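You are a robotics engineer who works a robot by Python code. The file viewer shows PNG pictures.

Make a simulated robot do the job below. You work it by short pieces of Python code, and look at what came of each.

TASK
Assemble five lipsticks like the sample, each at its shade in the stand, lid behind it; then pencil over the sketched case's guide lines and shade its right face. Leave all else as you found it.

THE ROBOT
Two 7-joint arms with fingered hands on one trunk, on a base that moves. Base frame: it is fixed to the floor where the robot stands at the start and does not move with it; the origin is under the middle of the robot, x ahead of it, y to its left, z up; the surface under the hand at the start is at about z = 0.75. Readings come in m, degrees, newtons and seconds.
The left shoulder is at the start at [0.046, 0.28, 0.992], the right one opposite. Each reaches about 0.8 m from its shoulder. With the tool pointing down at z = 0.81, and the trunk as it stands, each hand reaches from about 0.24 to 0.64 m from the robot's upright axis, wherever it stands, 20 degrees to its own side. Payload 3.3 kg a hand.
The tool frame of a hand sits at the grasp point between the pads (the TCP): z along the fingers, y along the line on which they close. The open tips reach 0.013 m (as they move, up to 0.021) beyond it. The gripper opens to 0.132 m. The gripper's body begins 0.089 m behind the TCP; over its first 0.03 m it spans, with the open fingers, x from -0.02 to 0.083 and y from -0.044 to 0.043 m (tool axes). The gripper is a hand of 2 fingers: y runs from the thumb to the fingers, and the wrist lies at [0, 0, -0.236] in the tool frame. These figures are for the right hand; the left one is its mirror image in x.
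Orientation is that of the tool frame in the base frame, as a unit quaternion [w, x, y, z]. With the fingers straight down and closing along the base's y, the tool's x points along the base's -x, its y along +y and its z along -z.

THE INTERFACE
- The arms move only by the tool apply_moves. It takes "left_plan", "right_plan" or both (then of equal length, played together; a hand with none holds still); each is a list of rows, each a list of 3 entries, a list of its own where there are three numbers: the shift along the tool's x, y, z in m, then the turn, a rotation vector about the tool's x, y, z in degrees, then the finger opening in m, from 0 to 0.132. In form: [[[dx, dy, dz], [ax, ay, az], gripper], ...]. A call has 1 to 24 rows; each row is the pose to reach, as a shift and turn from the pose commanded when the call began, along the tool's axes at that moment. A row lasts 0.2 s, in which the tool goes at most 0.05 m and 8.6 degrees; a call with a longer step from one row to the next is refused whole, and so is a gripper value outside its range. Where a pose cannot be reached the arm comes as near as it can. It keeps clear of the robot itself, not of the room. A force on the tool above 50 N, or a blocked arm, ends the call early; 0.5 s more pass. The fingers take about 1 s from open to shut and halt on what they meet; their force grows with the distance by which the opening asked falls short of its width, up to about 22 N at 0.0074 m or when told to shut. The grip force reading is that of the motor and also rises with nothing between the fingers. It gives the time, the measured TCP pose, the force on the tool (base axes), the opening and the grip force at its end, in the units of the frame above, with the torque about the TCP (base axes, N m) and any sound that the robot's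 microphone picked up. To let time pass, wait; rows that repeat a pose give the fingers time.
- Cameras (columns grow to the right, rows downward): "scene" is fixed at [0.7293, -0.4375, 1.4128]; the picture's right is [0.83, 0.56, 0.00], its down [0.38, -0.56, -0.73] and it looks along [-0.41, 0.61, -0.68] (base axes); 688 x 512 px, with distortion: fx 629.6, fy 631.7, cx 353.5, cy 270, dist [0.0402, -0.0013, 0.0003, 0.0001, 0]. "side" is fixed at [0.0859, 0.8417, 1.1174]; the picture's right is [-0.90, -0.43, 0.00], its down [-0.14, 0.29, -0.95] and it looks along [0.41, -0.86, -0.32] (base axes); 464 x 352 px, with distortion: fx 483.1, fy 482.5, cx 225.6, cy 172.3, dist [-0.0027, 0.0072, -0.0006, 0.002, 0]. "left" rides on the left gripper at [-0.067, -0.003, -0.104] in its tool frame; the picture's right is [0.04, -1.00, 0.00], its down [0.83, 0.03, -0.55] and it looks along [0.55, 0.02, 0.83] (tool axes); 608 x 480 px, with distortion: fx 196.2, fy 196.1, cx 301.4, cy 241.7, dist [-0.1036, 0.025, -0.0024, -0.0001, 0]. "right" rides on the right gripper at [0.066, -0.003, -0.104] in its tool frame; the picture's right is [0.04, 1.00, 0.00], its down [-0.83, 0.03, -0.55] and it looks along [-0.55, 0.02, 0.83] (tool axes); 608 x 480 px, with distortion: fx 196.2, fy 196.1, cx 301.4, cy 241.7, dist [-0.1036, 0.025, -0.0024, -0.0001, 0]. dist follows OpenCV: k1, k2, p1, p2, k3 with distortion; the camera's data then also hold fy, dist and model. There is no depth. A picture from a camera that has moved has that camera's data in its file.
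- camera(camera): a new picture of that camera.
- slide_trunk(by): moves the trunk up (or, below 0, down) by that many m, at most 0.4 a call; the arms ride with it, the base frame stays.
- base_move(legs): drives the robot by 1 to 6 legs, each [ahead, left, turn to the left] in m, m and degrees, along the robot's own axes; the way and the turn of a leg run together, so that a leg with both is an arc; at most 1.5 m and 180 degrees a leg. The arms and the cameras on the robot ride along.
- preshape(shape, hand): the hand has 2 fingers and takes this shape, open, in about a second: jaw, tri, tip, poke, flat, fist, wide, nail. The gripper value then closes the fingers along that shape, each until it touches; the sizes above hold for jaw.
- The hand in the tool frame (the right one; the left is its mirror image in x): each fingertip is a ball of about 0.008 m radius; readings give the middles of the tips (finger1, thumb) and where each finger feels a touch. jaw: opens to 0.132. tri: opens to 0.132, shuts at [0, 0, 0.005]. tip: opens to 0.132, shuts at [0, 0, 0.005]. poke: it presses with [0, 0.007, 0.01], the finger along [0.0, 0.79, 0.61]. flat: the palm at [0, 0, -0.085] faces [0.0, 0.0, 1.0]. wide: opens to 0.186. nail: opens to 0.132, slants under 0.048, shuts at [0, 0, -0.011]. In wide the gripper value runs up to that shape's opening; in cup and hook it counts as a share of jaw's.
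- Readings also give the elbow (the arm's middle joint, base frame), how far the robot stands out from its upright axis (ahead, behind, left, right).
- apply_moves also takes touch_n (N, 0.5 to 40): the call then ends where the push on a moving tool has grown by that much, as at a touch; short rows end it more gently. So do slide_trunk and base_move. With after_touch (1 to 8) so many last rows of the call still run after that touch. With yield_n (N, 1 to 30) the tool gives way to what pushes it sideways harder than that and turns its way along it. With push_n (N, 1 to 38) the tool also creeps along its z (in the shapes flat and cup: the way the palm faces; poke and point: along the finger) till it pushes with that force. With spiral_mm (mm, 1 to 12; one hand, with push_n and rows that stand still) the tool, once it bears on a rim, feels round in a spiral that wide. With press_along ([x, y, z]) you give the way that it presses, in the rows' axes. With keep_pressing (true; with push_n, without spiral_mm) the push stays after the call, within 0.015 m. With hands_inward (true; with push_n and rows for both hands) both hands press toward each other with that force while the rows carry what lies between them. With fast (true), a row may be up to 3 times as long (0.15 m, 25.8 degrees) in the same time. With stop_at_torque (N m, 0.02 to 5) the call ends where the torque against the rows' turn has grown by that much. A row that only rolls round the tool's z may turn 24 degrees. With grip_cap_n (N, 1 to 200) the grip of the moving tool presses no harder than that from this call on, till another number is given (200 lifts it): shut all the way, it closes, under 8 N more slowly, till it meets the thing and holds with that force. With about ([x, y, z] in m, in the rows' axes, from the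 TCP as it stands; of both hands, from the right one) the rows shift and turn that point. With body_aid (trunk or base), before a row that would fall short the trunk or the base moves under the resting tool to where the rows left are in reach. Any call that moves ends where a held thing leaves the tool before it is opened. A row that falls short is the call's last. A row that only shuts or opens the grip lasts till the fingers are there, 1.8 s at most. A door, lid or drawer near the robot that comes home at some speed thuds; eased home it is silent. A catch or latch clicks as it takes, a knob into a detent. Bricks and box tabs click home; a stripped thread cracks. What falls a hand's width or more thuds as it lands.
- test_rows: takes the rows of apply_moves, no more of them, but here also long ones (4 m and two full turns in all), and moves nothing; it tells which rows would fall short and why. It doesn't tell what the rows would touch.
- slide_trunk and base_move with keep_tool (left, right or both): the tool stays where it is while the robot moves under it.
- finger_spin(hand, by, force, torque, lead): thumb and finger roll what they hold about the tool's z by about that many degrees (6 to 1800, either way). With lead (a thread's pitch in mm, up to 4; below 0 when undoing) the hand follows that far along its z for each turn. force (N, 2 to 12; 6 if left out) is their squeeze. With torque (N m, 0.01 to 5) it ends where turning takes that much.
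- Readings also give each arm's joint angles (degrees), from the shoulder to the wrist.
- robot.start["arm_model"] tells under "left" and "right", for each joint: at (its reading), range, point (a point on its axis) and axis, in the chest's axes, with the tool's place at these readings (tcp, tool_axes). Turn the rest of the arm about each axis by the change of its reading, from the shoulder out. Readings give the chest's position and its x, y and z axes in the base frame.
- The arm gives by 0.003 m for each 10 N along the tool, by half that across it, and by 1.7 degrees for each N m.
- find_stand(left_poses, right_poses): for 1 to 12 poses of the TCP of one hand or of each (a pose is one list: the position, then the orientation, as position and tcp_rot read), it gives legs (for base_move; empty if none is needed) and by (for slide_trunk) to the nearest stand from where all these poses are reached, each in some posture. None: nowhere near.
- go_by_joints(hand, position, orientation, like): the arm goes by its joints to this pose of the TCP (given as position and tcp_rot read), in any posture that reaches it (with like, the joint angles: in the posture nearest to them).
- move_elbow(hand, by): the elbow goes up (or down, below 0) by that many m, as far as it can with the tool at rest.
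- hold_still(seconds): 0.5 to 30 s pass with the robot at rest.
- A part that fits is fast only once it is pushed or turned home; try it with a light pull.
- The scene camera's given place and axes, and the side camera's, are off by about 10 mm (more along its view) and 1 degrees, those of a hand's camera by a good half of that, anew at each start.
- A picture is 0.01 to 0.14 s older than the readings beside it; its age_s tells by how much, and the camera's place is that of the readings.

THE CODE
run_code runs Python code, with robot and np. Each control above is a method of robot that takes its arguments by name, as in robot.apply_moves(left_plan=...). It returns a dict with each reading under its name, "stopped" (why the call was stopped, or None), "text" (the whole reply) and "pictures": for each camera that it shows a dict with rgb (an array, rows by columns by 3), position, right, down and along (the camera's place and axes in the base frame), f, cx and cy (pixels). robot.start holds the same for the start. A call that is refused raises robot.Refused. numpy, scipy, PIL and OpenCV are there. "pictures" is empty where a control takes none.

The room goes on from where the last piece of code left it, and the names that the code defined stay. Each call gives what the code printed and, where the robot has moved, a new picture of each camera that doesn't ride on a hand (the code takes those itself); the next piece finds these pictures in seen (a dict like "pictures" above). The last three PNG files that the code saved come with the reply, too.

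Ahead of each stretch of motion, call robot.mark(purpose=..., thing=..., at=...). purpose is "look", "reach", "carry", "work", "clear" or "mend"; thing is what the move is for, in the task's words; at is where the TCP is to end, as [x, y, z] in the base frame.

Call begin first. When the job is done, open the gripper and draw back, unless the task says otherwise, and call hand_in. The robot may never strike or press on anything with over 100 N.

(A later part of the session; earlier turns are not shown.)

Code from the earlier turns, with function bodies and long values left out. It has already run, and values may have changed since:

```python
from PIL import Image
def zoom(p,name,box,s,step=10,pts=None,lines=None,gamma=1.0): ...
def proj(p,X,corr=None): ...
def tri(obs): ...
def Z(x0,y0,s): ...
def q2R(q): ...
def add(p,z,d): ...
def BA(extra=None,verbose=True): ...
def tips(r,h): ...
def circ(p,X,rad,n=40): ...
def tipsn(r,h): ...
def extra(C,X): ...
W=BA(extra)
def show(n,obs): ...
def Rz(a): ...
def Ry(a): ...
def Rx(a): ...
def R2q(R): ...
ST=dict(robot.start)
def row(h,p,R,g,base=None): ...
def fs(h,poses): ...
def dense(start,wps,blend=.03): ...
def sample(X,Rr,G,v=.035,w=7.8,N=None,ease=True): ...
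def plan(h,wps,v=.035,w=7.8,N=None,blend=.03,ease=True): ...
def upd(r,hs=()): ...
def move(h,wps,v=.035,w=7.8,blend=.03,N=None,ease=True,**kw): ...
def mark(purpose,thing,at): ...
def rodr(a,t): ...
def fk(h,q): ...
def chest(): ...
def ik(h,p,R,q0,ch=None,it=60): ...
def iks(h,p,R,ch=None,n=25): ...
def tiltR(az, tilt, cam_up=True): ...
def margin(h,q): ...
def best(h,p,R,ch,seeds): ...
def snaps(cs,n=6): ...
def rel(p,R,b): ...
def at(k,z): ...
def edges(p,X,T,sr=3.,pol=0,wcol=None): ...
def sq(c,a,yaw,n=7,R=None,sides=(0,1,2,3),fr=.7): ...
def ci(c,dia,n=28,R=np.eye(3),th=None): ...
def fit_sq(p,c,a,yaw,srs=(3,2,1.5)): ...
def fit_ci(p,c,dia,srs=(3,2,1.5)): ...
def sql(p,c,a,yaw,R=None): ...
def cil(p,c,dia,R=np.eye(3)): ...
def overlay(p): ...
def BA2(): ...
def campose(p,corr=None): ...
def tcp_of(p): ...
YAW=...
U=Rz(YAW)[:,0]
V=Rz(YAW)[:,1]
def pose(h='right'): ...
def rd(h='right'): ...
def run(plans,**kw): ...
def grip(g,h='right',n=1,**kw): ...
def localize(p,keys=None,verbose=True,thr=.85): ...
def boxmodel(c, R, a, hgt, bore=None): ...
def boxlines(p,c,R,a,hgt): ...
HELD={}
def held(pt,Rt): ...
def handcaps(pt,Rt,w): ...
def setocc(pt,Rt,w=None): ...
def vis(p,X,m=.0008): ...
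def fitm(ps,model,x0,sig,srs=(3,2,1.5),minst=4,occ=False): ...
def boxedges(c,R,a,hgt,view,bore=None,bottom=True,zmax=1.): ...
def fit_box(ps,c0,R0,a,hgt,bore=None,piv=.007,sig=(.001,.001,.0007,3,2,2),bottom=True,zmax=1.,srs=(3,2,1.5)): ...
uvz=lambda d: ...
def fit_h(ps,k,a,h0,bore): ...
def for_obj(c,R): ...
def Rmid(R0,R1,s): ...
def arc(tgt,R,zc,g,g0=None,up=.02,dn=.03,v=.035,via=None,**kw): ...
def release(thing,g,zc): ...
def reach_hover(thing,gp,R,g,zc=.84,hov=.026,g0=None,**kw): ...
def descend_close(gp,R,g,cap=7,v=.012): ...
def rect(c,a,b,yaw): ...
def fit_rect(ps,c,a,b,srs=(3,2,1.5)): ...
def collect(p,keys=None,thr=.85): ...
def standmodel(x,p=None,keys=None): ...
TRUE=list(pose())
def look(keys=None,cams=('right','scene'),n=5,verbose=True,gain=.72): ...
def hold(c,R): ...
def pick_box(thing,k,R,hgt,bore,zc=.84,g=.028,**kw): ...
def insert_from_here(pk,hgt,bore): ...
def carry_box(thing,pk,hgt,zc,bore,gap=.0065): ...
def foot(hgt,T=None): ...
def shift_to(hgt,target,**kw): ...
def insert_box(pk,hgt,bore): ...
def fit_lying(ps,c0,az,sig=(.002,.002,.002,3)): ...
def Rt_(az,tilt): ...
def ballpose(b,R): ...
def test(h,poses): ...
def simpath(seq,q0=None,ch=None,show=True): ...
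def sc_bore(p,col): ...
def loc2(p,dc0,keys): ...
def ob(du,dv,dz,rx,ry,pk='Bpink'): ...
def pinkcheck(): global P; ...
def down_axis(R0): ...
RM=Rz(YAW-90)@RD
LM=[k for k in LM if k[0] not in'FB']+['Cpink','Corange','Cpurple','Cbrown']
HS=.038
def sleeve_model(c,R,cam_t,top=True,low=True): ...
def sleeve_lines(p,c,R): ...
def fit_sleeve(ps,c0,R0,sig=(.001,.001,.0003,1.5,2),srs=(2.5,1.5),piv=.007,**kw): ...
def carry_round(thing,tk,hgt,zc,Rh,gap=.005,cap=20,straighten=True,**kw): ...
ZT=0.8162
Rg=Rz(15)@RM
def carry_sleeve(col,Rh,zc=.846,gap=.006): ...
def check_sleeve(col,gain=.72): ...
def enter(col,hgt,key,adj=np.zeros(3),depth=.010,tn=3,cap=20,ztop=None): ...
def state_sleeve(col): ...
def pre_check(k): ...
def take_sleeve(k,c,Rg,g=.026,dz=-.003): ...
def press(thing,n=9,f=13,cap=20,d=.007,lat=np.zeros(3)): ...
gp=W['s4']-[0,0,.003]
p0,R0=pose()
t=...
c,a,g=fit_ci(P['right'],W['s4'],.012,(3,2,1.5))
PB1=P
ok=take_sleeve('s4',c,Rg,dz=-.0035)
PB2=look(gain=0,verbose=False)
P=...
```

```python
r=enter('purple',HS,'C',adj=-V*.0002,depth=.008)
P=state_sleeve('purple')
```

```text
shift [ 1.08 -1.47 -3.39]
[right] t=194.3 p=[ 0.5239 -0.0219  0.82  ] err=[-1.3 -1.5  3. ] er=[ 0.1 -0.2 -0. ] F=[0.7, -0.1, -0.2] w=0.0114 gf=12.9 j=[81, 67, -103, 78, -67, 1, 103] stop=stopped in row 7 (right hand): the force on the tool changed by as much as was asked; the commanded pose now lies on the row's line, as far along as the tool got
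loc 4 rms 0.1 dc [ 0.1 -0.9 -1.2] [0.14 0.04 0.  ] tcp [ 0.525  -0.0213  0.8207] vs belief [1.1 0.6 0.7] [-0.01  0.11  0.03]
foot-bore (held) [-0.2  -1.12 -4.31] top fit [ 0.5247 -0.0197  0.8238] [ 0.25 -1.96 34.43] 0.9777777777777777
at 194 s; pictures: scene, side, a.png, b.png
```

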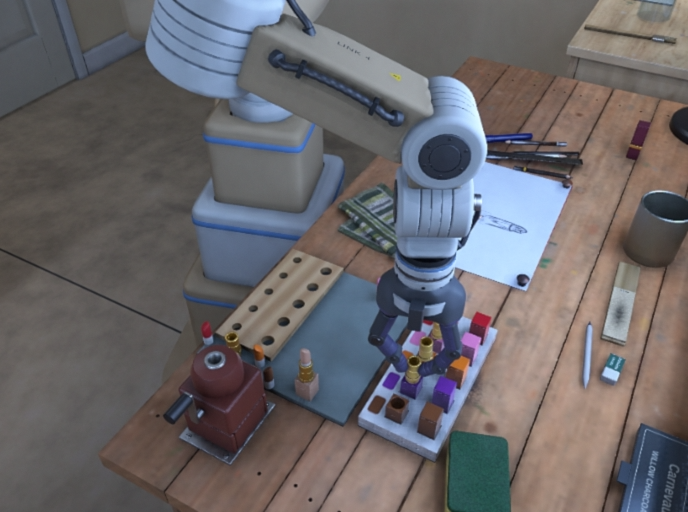

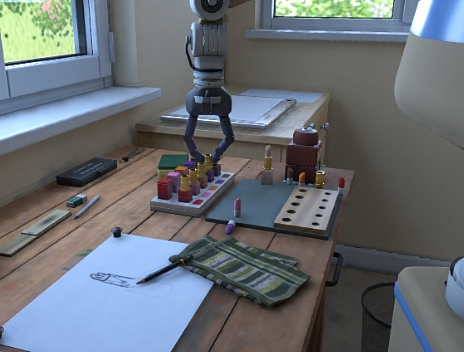

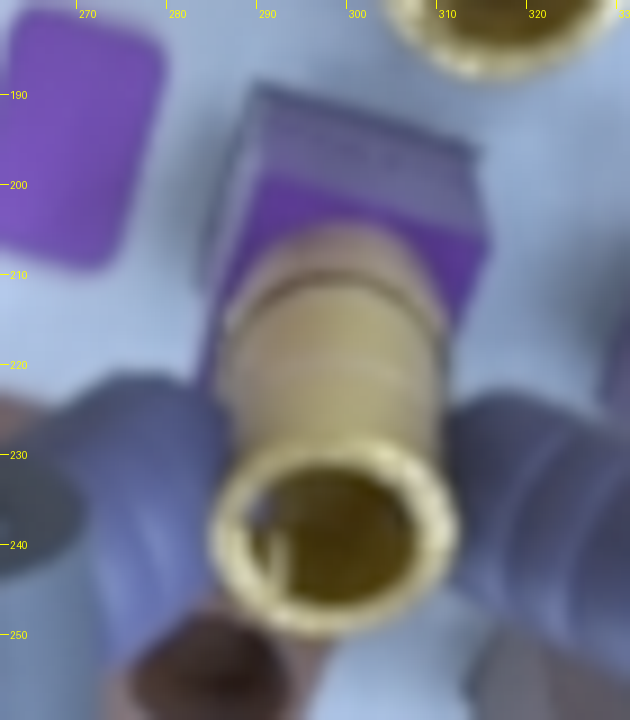

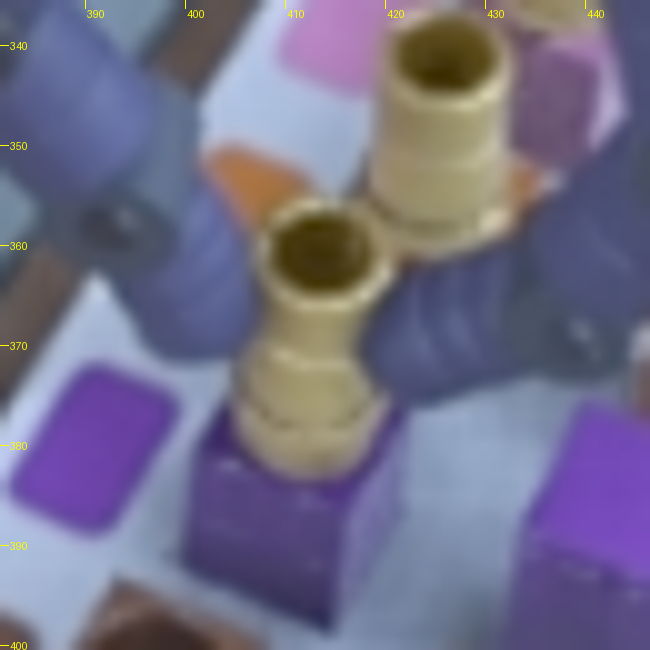

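```python
r=press('press the gold sleeve home in the purple case',lat=V*.0002)
P=state_sleeve('purple')
```

```text
>> heard: snap
[right] t=196.4 p=[ 0.5239 -0.0212  0.811 ] err=[-0.8  0.1 -9.5] er=[-0.2 -0.1 -0.1] F=[-0.2, -2.2, 13.3] w=0.0123 gf=20.2 j=[79, 66, -103, 76, -65, 1, 103] stop=None
mean [-0.69, -0.83, 7.68]
loc 4 rms 0.27 dc [ 0.9 -0.6  0.3] [ 0.14  0.09 -0.05] tcp [ 0.525  -0.0208  0.8103] vs belief [ 1.1  0.4 -0.7] [ 0.17 -0.02  0.02]
foot-bore (held) [ -0.06  -0.61 -14.79] top fit [ 0.5253 -0.0195  0.8137] [ 0.79 -1.88 24.3 ] 0.9210526315789473
at 196 s; pictures: scene, side, a.png, b.png
```

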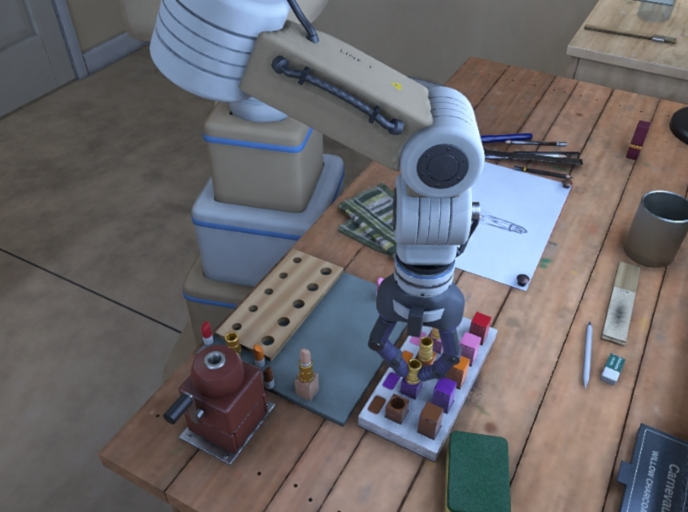

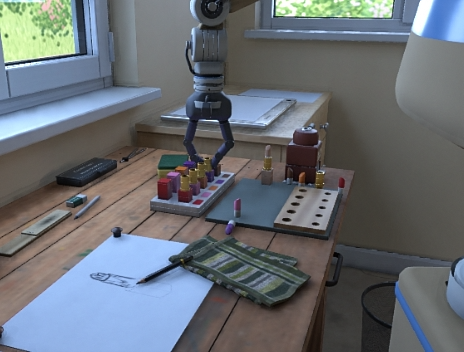

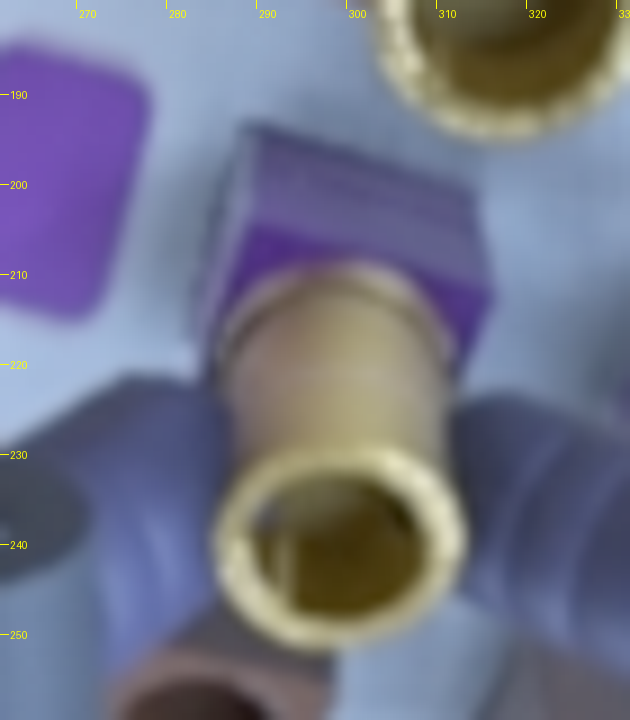

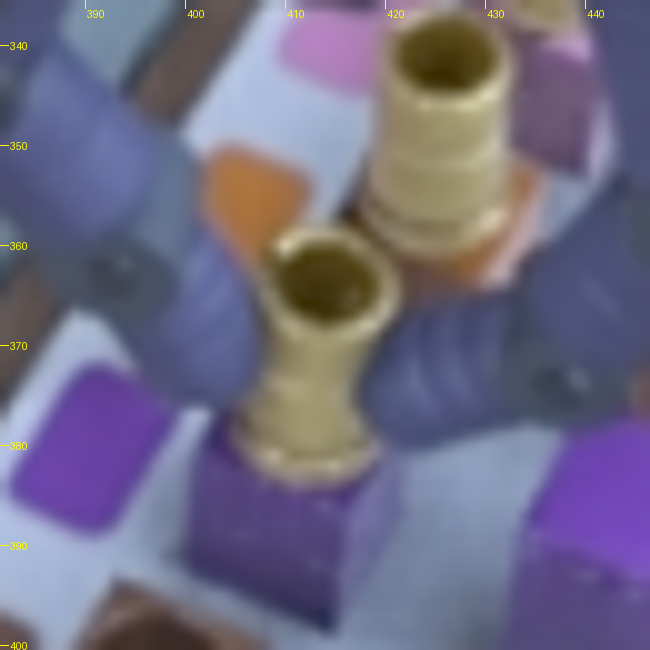

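```python
LM.remove('Cpurple'); W['Tpurple']=np.r_[0.5248,-0.0190,ZT]
assert pre_check('sT')
Rs=Rz(50)@RM
gp=W['sT']-[0,0,.003]; p0,R0=pose()
t=test('right',[(np.r_[p0[:2],.865],R0),(np.r_[gp[:2],.865],Rs),(gp,Rs),(np.r_[gp[:2],.86],Rs),(np.r_[.42,-.045,.86],Rg),(at('Cbrown',.846),Rg)]); print(t); assert 'every' in t
release('gold sleeve in the purple case',.022,.865)
reach_hover('gold sleeve',gp,Rs,.026,zc=.866,hov=.028,g0=.022)
P=look()
c,a,g=fit_ci(P['right'],W['sT'],.012,(3,2,1.5)); print(uvz(c-W['sT']),a,g)
zoom(P['right'],'a.png',(170,130,470,330),4,lines=[cil(P['right'],W[k],.012) for k in ('sT',)])
```

```text
scene sT [-0.34  0.37  0.  ] 0.0119 1.0
every row is in reach
[right] t=198.7 p=[ 0.5236 -0.0218  0.8131] err=[-1.1 -0.9  2.6] er=[0.  0.  0.1] F=[0.1, 0.7, -0.2] w=0.0225 gf=0.1 j=[79, 67, -103, 77, -65, 1, 103] stop=None
[right] t=201.4 p=[ 0.3056 -0.0986  0.8157] err=[-1.3  0.2 -4.4] er=[-0.1  0.  -0.1] F=[-0.1, -0.5, -0.3] w=0.0262 gf=0.1 j=[80, 108, -116, 123, -56, -16, 66] stop=None
loc 7 rms 0.07 dc [ 0.9  1.2 -0.5] [0.12 0.06 0.01] tcp [ 0.3064 -0.0982  0.8161] vs belief [0.8 0.4 0.4] [0.04 0.23 0.06]
[0.04 0.26 0.  ] 0.011816454840012211 1.0
at 201 s; pictures: scene, side, a.png
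```

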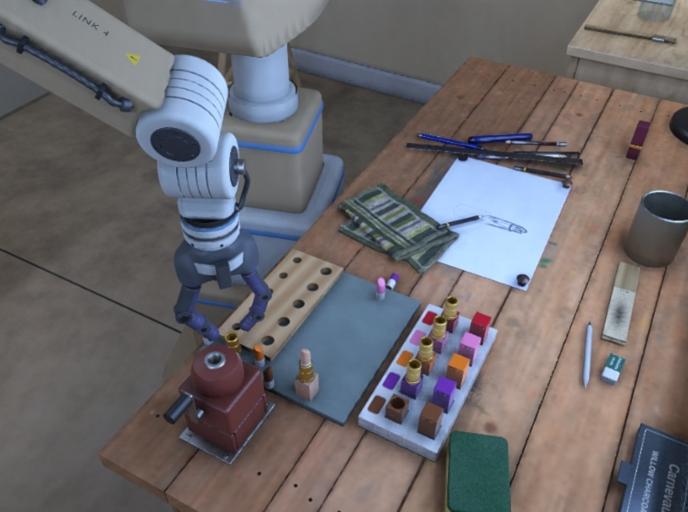

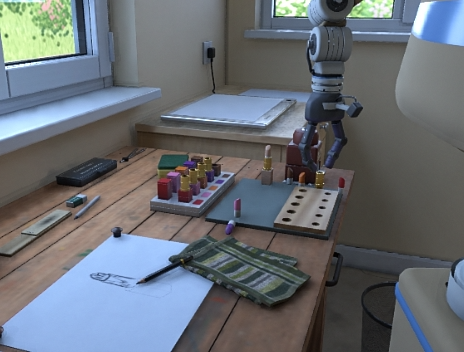

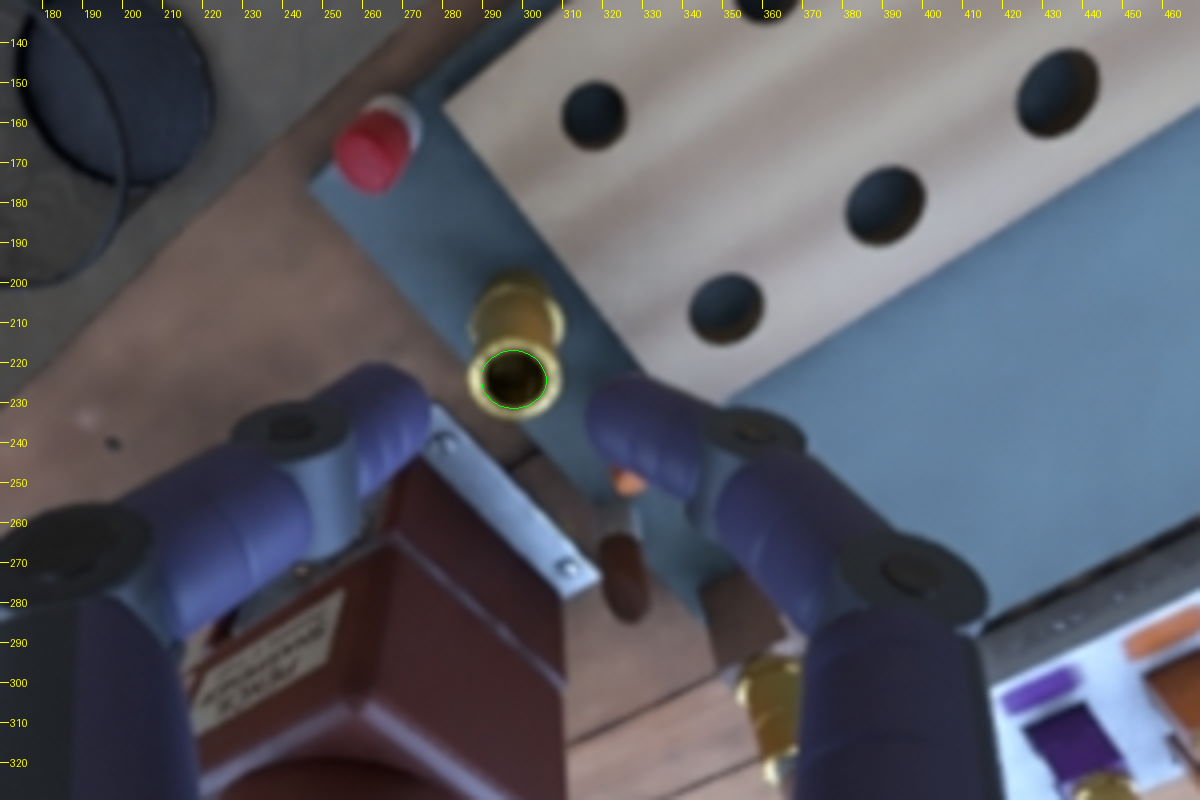

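```python
PB3=P
ok=take_sleeve('sT',c,Rs,dz=-.003)
PB4=look(gain=0,verbose=False)
if ok:
    hR=Rg; gap=.006; zc=.86
    hp=W['Cbrown']+[0,0,gap]-hR@(HELD['c']-HELD['R'][:,2]*HS)
    mark('carry','gold sleeve',hp-[0,0,gap+.011])
    p0,R0=pose()
    w=[(p0+[0,0,.014],R0,0.,.004),(np.r_[p0[:2],.85],R0,0.,.02),(np.r_[.415,-.04,zc],Rmid(R0,hR,.7),0.,.04),(np.r_[hp[:2],.85],hR,0.,.02),(hp,hR,0.)]
    move('right',w,grip_cap_n=20)
    P=check_sleeve('brown')
```

```text
[right] t=203.5 p=[ 0.3078 -0.0979  0.7939] err=[0.9 0.7 1.8] er=[ 0.1 -0.  -0.1] F=[0.4, 0.1, 0.4] w=0.0149 gf=7.5 j=[78, 105, -122, 119, -48, -17, 64] stop=None
loc 8 rms 0.34 dc [0.  0.5 0.4] [ 0.21  0.05 -0.03] tcp [ 0.3071 -0.0983  0.7927] vs belief [0.2 0.4 0.6] [0.25 0.01 0.01]
[-0.43 -1.34  0.79] [-0.0002 -0.0013  0.0008  0.8579 -0.6605] 1.0
[-0.655  -1.7889 -3.171 ] [[-0.0008, 0.0073, 0.0051], [-0.0005, -0.009, 0.0039]]
at 204 s; pictures: scene, side, c.png
```

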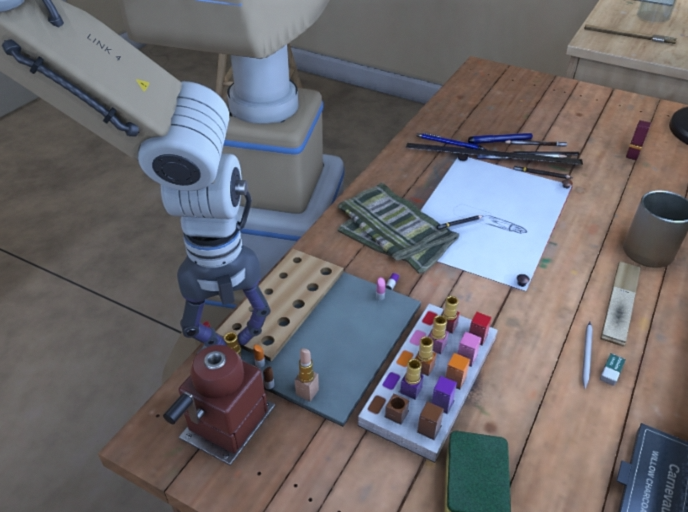

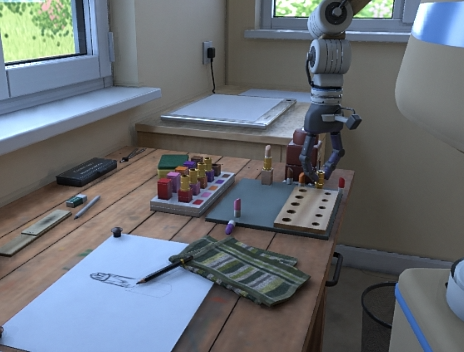

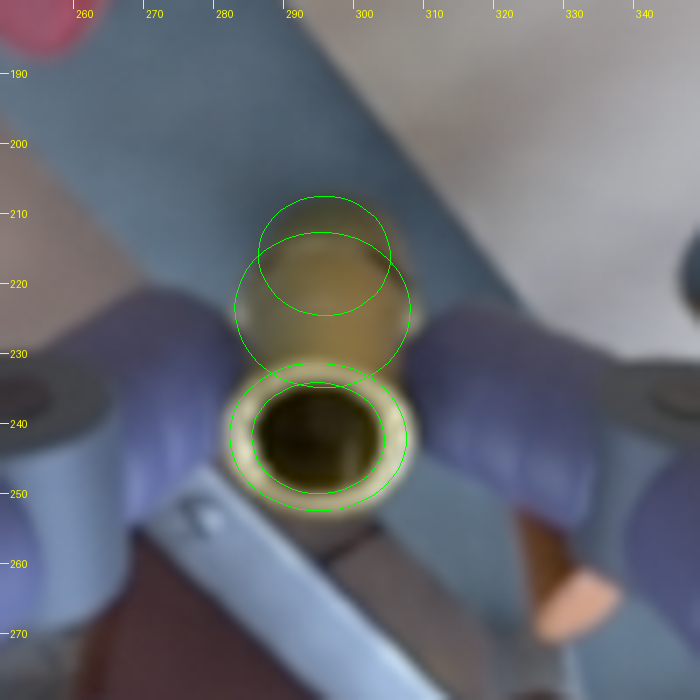

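```python
hR=Rg; gap=.006; zc=.86
hp=W['Cbrown']+[0,0,gap]-hR@(HELD['c']-HELD['R'][:,2]*HS)
mark('carry','gold sleeve',hp-[0,0,gap+.011])
p0,R0=pose()
w=[(p0+[0,0,.014],R0,0.,.004),(np.r_[p0[:2],.85],R0,0.,.02),(np.r_[.415,-.04,zc],Rmid(R0,hR,.7),0.,.04),(np.r_[hp[:2],.85],hR,0.,.02),(hp,hR,0.)]
move('right',w,grip_cap_n=20)
P=check_sleeve('brown')
```

```text
[right] t=206.2 p=[ 0.5297 -0.0581  0.8315] err=[-0.3 -0.9  1.3] er=[-0.2 -0.   0.3] F=[-0.9, -0.4, 0.6] w=0.0121 gf=9.0 j=[85, 70, -107, 73, -68, 4, 96] stop=None
loc 3 rms 0.1 dc [ 1.  -0.1 -0.1] [ 0.    0.11 -0.02] tcp [ 0.5318 -0.0581  0.8311] vs belief [ 1.8 -0.9  0.8] [-0.12 -0.19  0.3 ]
fit [ 1.24 -0.18 -1.35] [-0.53  0.72] 0.8285714285714286
foot-bore [ 2.17 -2.09  5.48] axis [ 15.13   4.37 999.88]
at 206 s; pictures: scene, side, a.png, b.png
```

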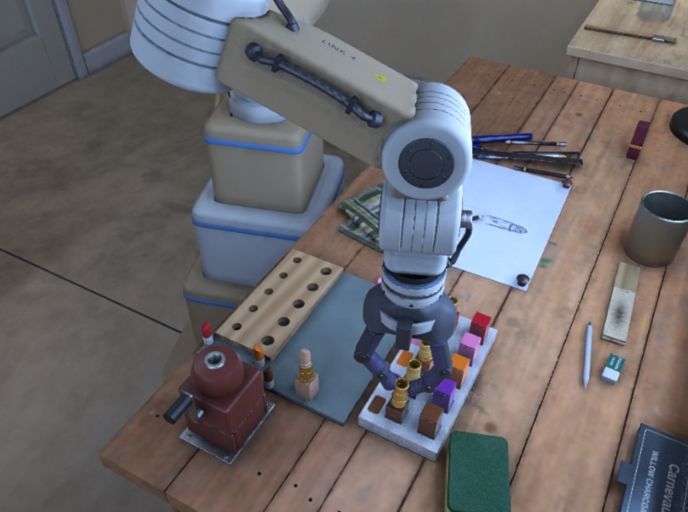

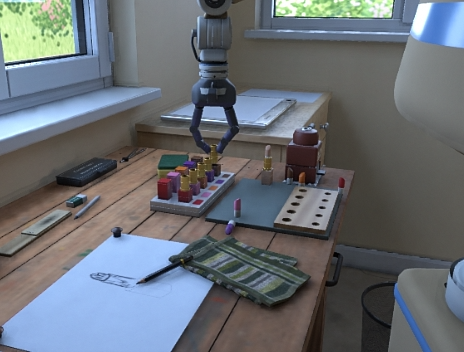

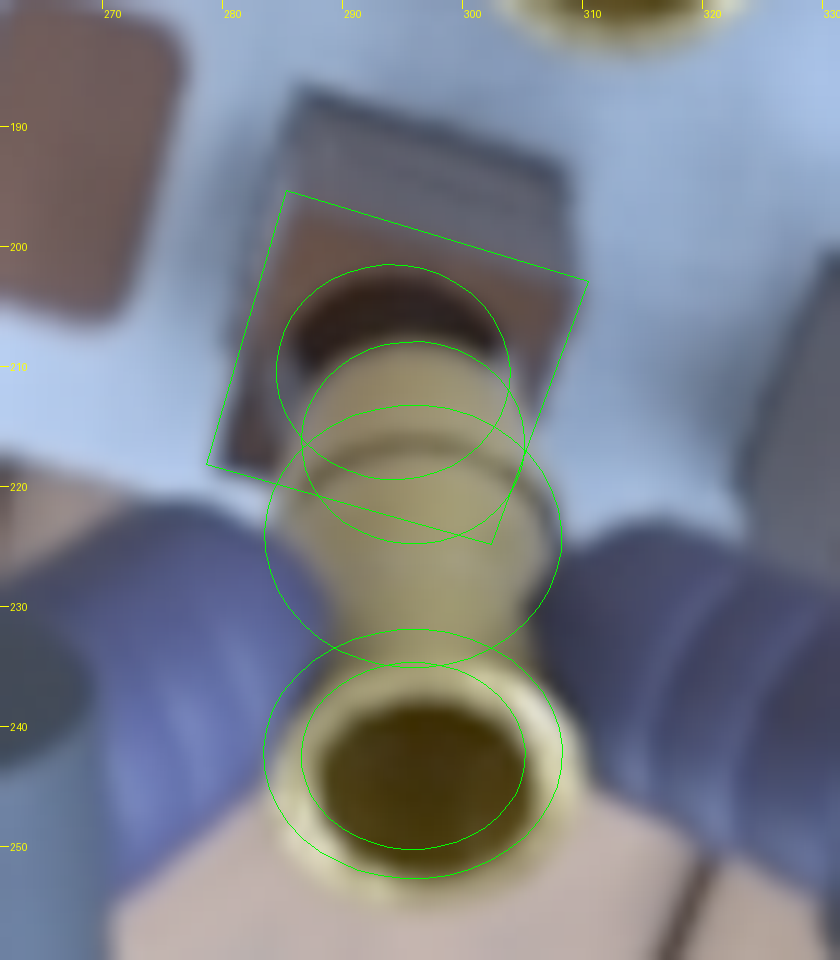

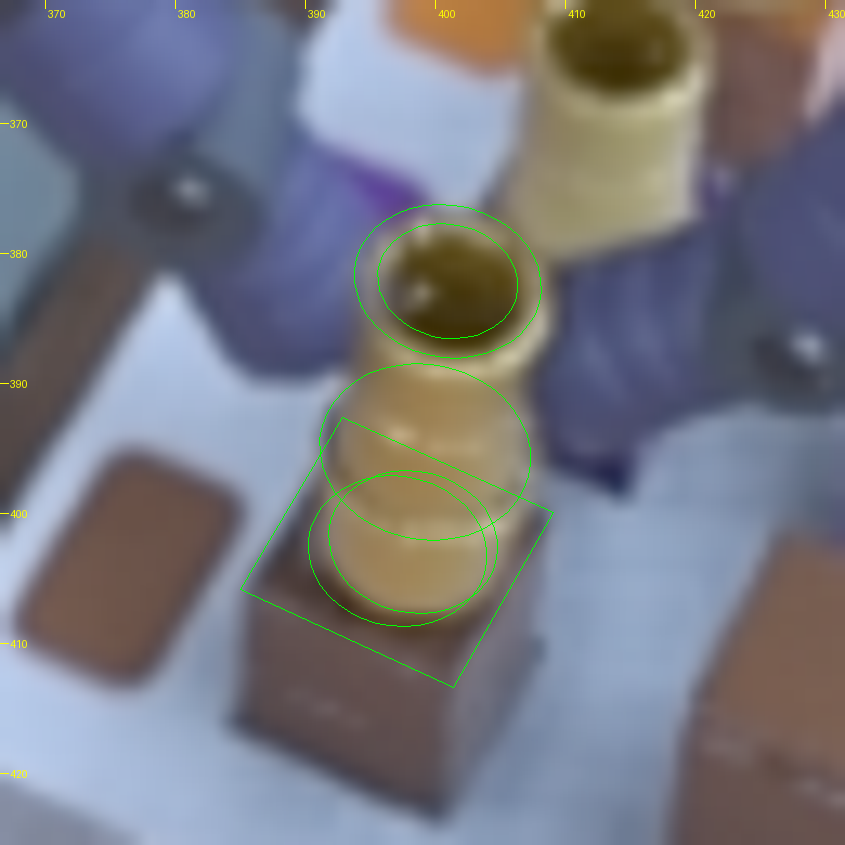

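```python
P=look([k for k in LM if k!='Cbrown'],gain=0,n=8)
c,R=held(*TRUE); Rt=TRUE[1]
c2,R2,x,g=fit_sleeve([P['right'],P['scene']],c-Rt[:,0]*.0016,R,sig=(.0015,.0015,.0005,3,3)); print('fit',(x[:3]*1000).round(2),x[3:].round(2),g)
hold(c2,R2); print('foot-bore',uvz(foot(HS)-W['Cbrown']),'axis',uvz(R2[:,2]),HELD['c']*1000,ST['right_touch'],ST['right_gripper_width'])
col='brown'
L=lambda p:sleeve_lines(p,c2,R2)+[cil(p,W['C'+col],.016),sql(p,W['C'+col],.021,YAW)]
zoom(P['right'],'a.png',(262,180,332,260),12,lines=L(P['right']),gamma=.7)
u,v=proj(P['scene'],W['C'+col])[0].round().astype(int)
zoom(P['scene'],'b.png',(u-30,v-42,u+35,v+23),13,lines=L(P['scene']),gamma=.7)
```

```text
loc 3 rms 0.1 dc [ 1.  -0.1 -0.1] [ 0.    0.11 -0.02] tcp [ 0.5318 -0.0581  0.8311] vs belief [ 0.5 -0.3  0.2] [-0.03 -0.05  0.08]
fit [0.29 0.59 0.19] [0.54 3.43] 0.9270833333333334
foot-bore [ 2.   -1.94  5.73] axis [ 54.09 -42.03 997.65] [-3.72   -0.3173 -1.978 ] [[-0.0021, 0.0085, 0.0049], [-0.0019, -0.0081, 0.0047]] 0.0121
at 206 s; pictures: a.png, b.png
```

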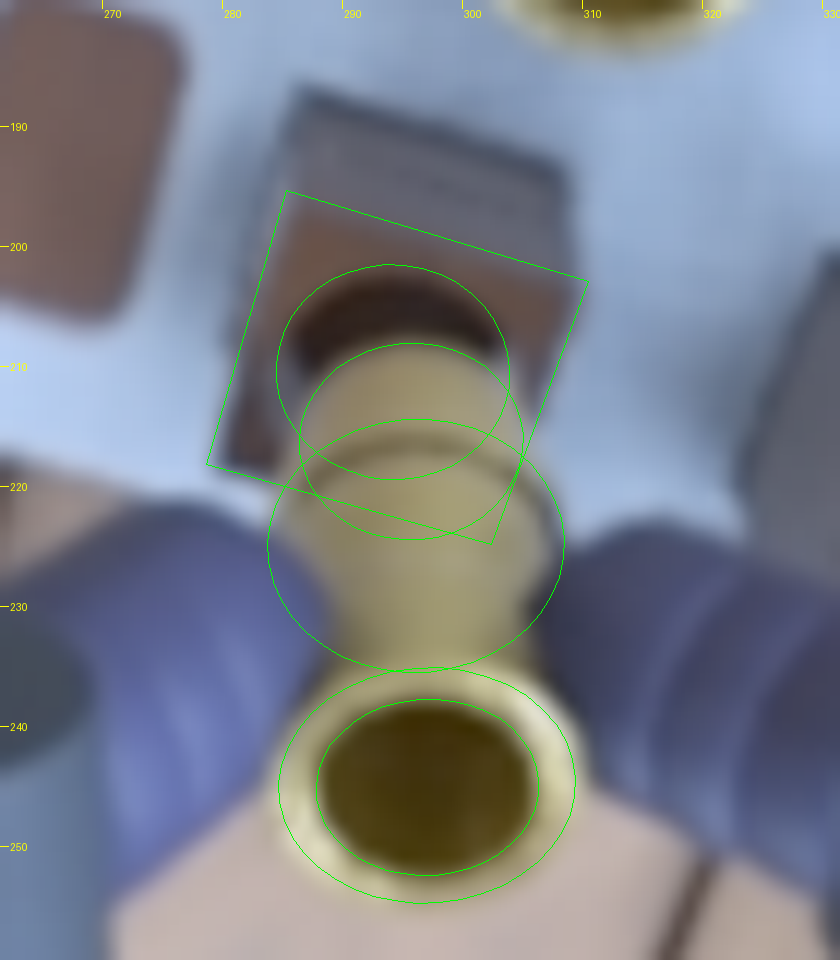

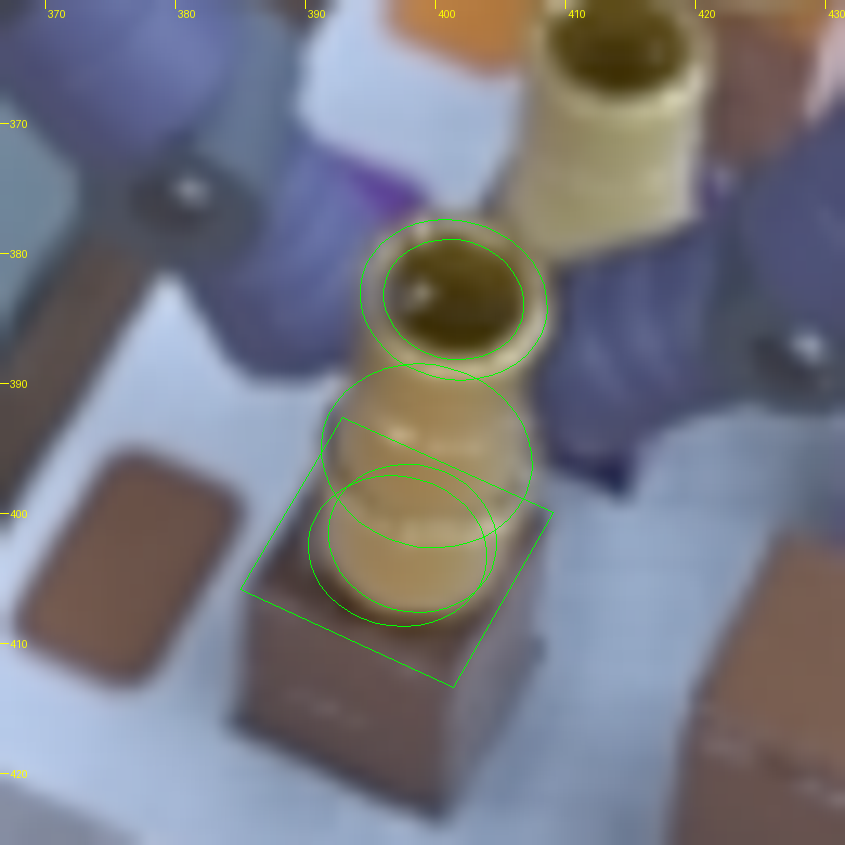

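```python
r=enter('brown',HS,'C',adj=-V*.0002,depth=.008,cap=12)
P=state_sleeve('brown')
print(ST['right_touch'])
```

```text
shift [-1.48  1.41 -3.5 ]
[right] t=208.1 p=[ 0.5294 -0.0568  0.8225] err=[-0.3 -0.2  5.2] er=[-0.1  0.1 -0.4] F=[0.0, 0.3, 0.2] w=0.0111 gf=6.0 j=[83, 69, -107, 72, -66, 4, 97] stop=stopped in row 7 (right hand): the force on the tool changed by as much as was asked; the commanded pose now lies on the row's line, as far along as the tool got
loc 3 rms 0.1 dc [-0.3 -1.   0.3] [ 0.04 -0.   -0.05] tcp [ 0.5304 -0.0566  0.822 ] vs belief [ 1.   0.2 -0.5] [ 0.03 -0.07  0.03]
foot-bore (held) [ 0.69 -0.25 -3.28] top fit [ 0.5313 -0.0602  0.8236] [ 2.62 -1.88 34.16] 0.9743589743589743
[[-0.0019, 0.0082, 0.0058], [-0.0015, -0.009, 0.0052]]
at 208 s; pictures: scene, side, a.png, b.png
```

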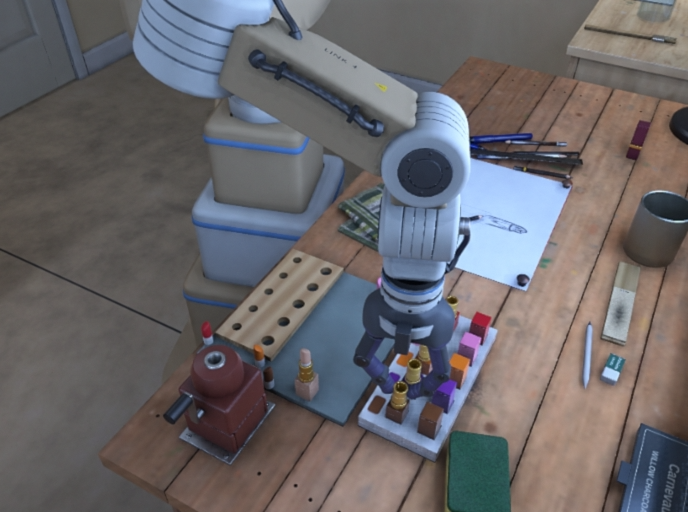

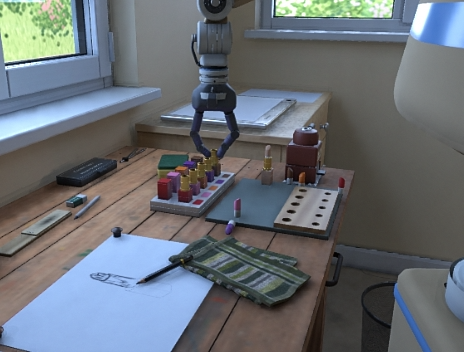

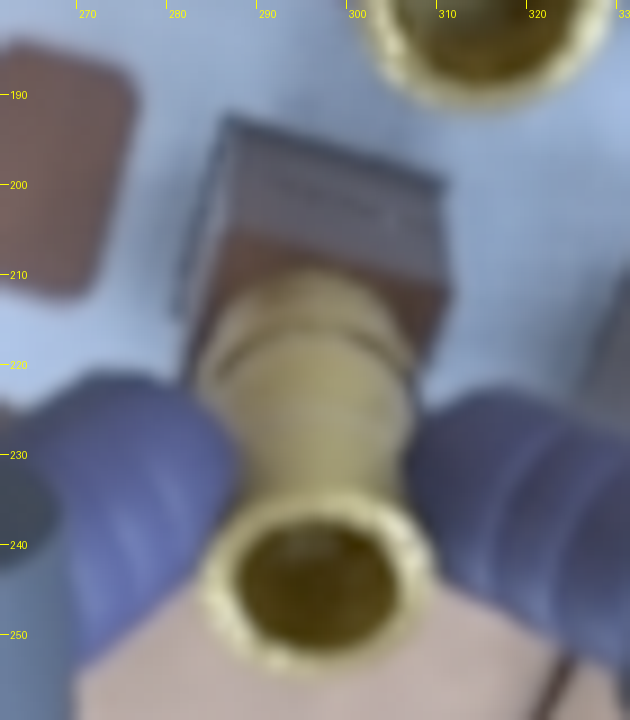

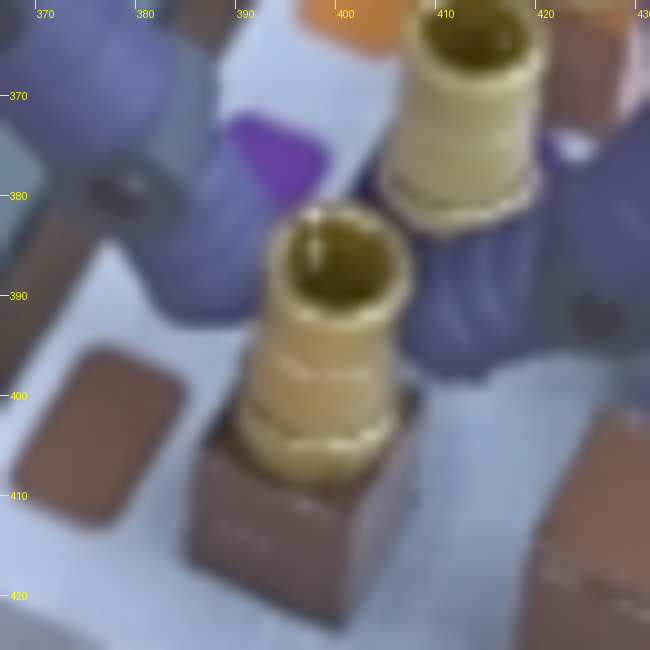

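```python
r=press('press the gold sleeve home in the brown case',lat=-U*.0022+V*.001,n=10)
P=state_sleeve('brown')
print(ST['right_touch'])
```

```text
>> heard: snap
[right] t=210.3 p=[ 0.527  -0.0564  0.8137] err=[-0.8 -0.5 -8.5] er=[ 0.1 -0.2 -0. ] F=[-0.9, 1.6, 12.0] w=0.0123 gf=20.3 j=[81, 69, -107, 72, -64, 4, 97] stop=None
mean [-0.27, 0.67, 8.46]
loc 3 rms 0.07 dc [ 0.2  0.1 -0.9] [ 0.02  0.05 -0.04] tcp [ 0.5278 -0.0554  0.8128] vs belief [ 0.8  1.  -0.9] [-0.05 -0.08 -0.07]
foot-bore (held) [ -1.63   1.21 -12.48] top fit [ 0.5288 -0.0591  0.8166] [ 0.25 -0.48 27.16] 0.9811320754716981
[[-0.0009, 0.0075, 0.0049], [-0.0009, -0.0081, 0.0055]]
at 210 s; pictures: scene, side, a.png, b.png
```

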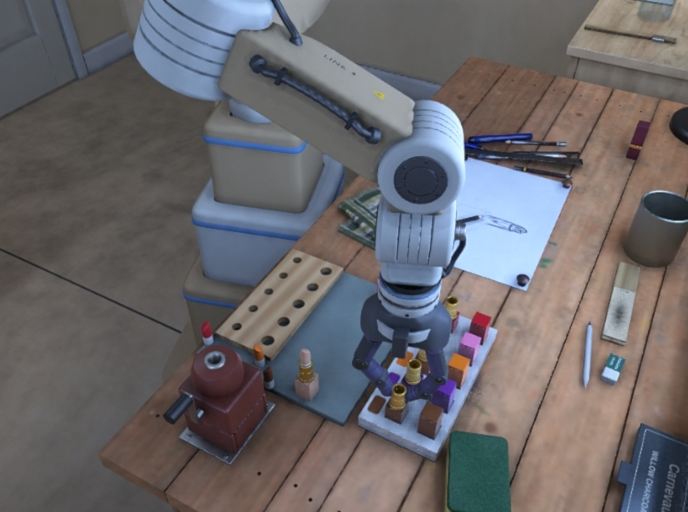

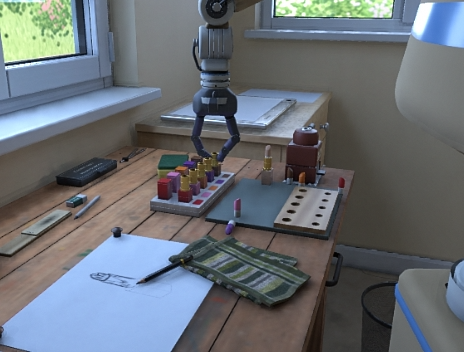

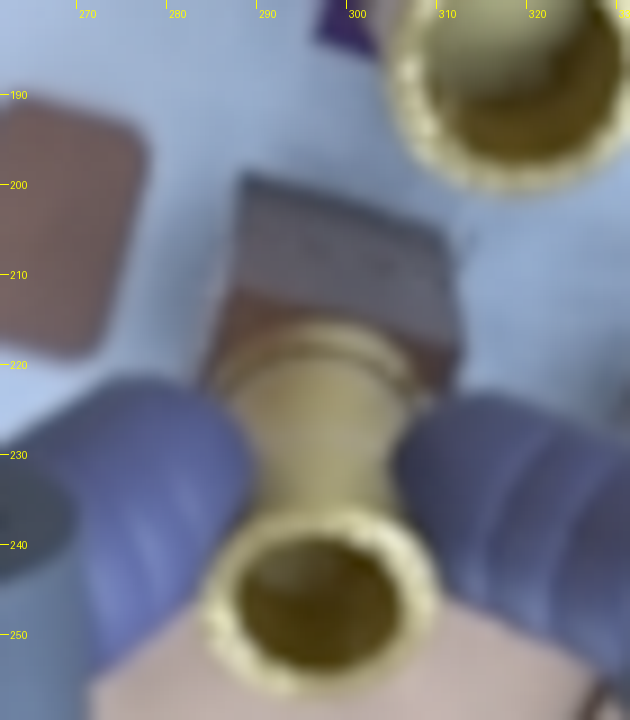

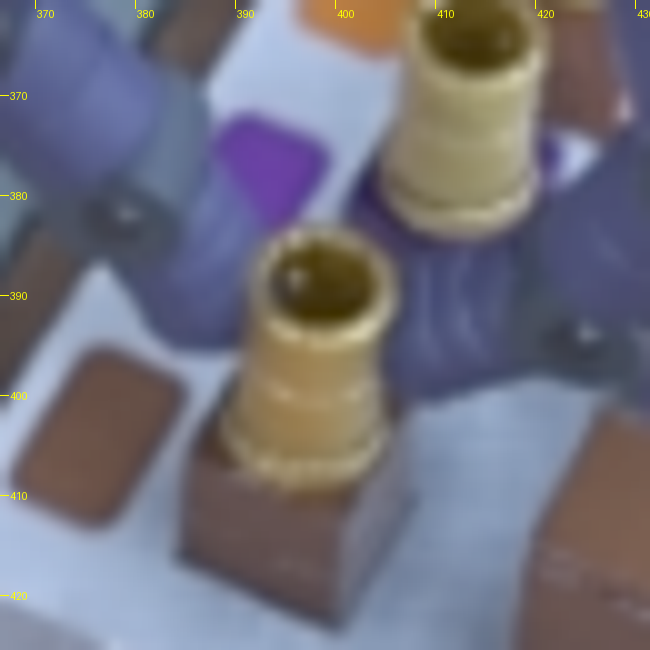

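```python
LM.remove('Cbrown'); W['Tbrown']=np.r_[0.5288,-0.0589,ZT]
ZTR=.7577
W['bred']=np.array([0.2604,-0.1002,ZTR]); W['borange']=np.array([0.3414,-0.0892,ZTR]); W['bbrown']=np.array([0.3727,-0.1078,ZTR]); W['bpink']=np.array([0.4036,0.1015,ZTR])
def bl(p,b,R=np.eye(3),hs=(0,.012,.026),d=.0115): return [cil(p,b+R[:,2]*h,d,R) for h in hs]
def crop(p,X,hw=25,hh=25,s=8,lines=None,gamma=.7):
    u,v=proj(p,X)[0].round().astype(int); zoom(p,'_t.png',(u-hw,v-hh,u+hw,v+hh),s,lines=lines,gamma=gamma); return Image.open('_t.png').copy()
def sheet(ims,name,nc=4):
    w=max(i.size[0] for i in ims); h=max(i.size[1] for i in ims); nr=-(-len(ims)//nc)
    S=Image.new('RGB',(w*min(nc,len(ims)),h*nr))
    for k,i in enumerate(ims): S.paste(i,((k%nc)*w,(k//nc)*h))
    S.save(name)
PS=snaps(('scene','side'),10)
ims=[]
for col in('red','orange','brown'):
    b=W['b'+col]
    for p in (PB1['right'],PB2['right'],PB3['right'],PS['scene']):
        ims.append(crop(p,b+[0,0,.018],22,22,8,lines=bl(p,b)))
sheet(ims,'a.png')
ims=[crop(PS['side'],W['b'+c]+[0,0,.018],16,16,11,lines=bl(PS['side'],W['b'+c])) for c in('red','orange','brown','pink')]+[crop(PS['scene'],W['bpink']+[0,0,.018],22,22,8,lines=bl(PS['scene'],W['bpink']))]
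sheet(ims,'b.png')
```

```text
at 210 s; pictures: a.png, _t.png, b.png
```

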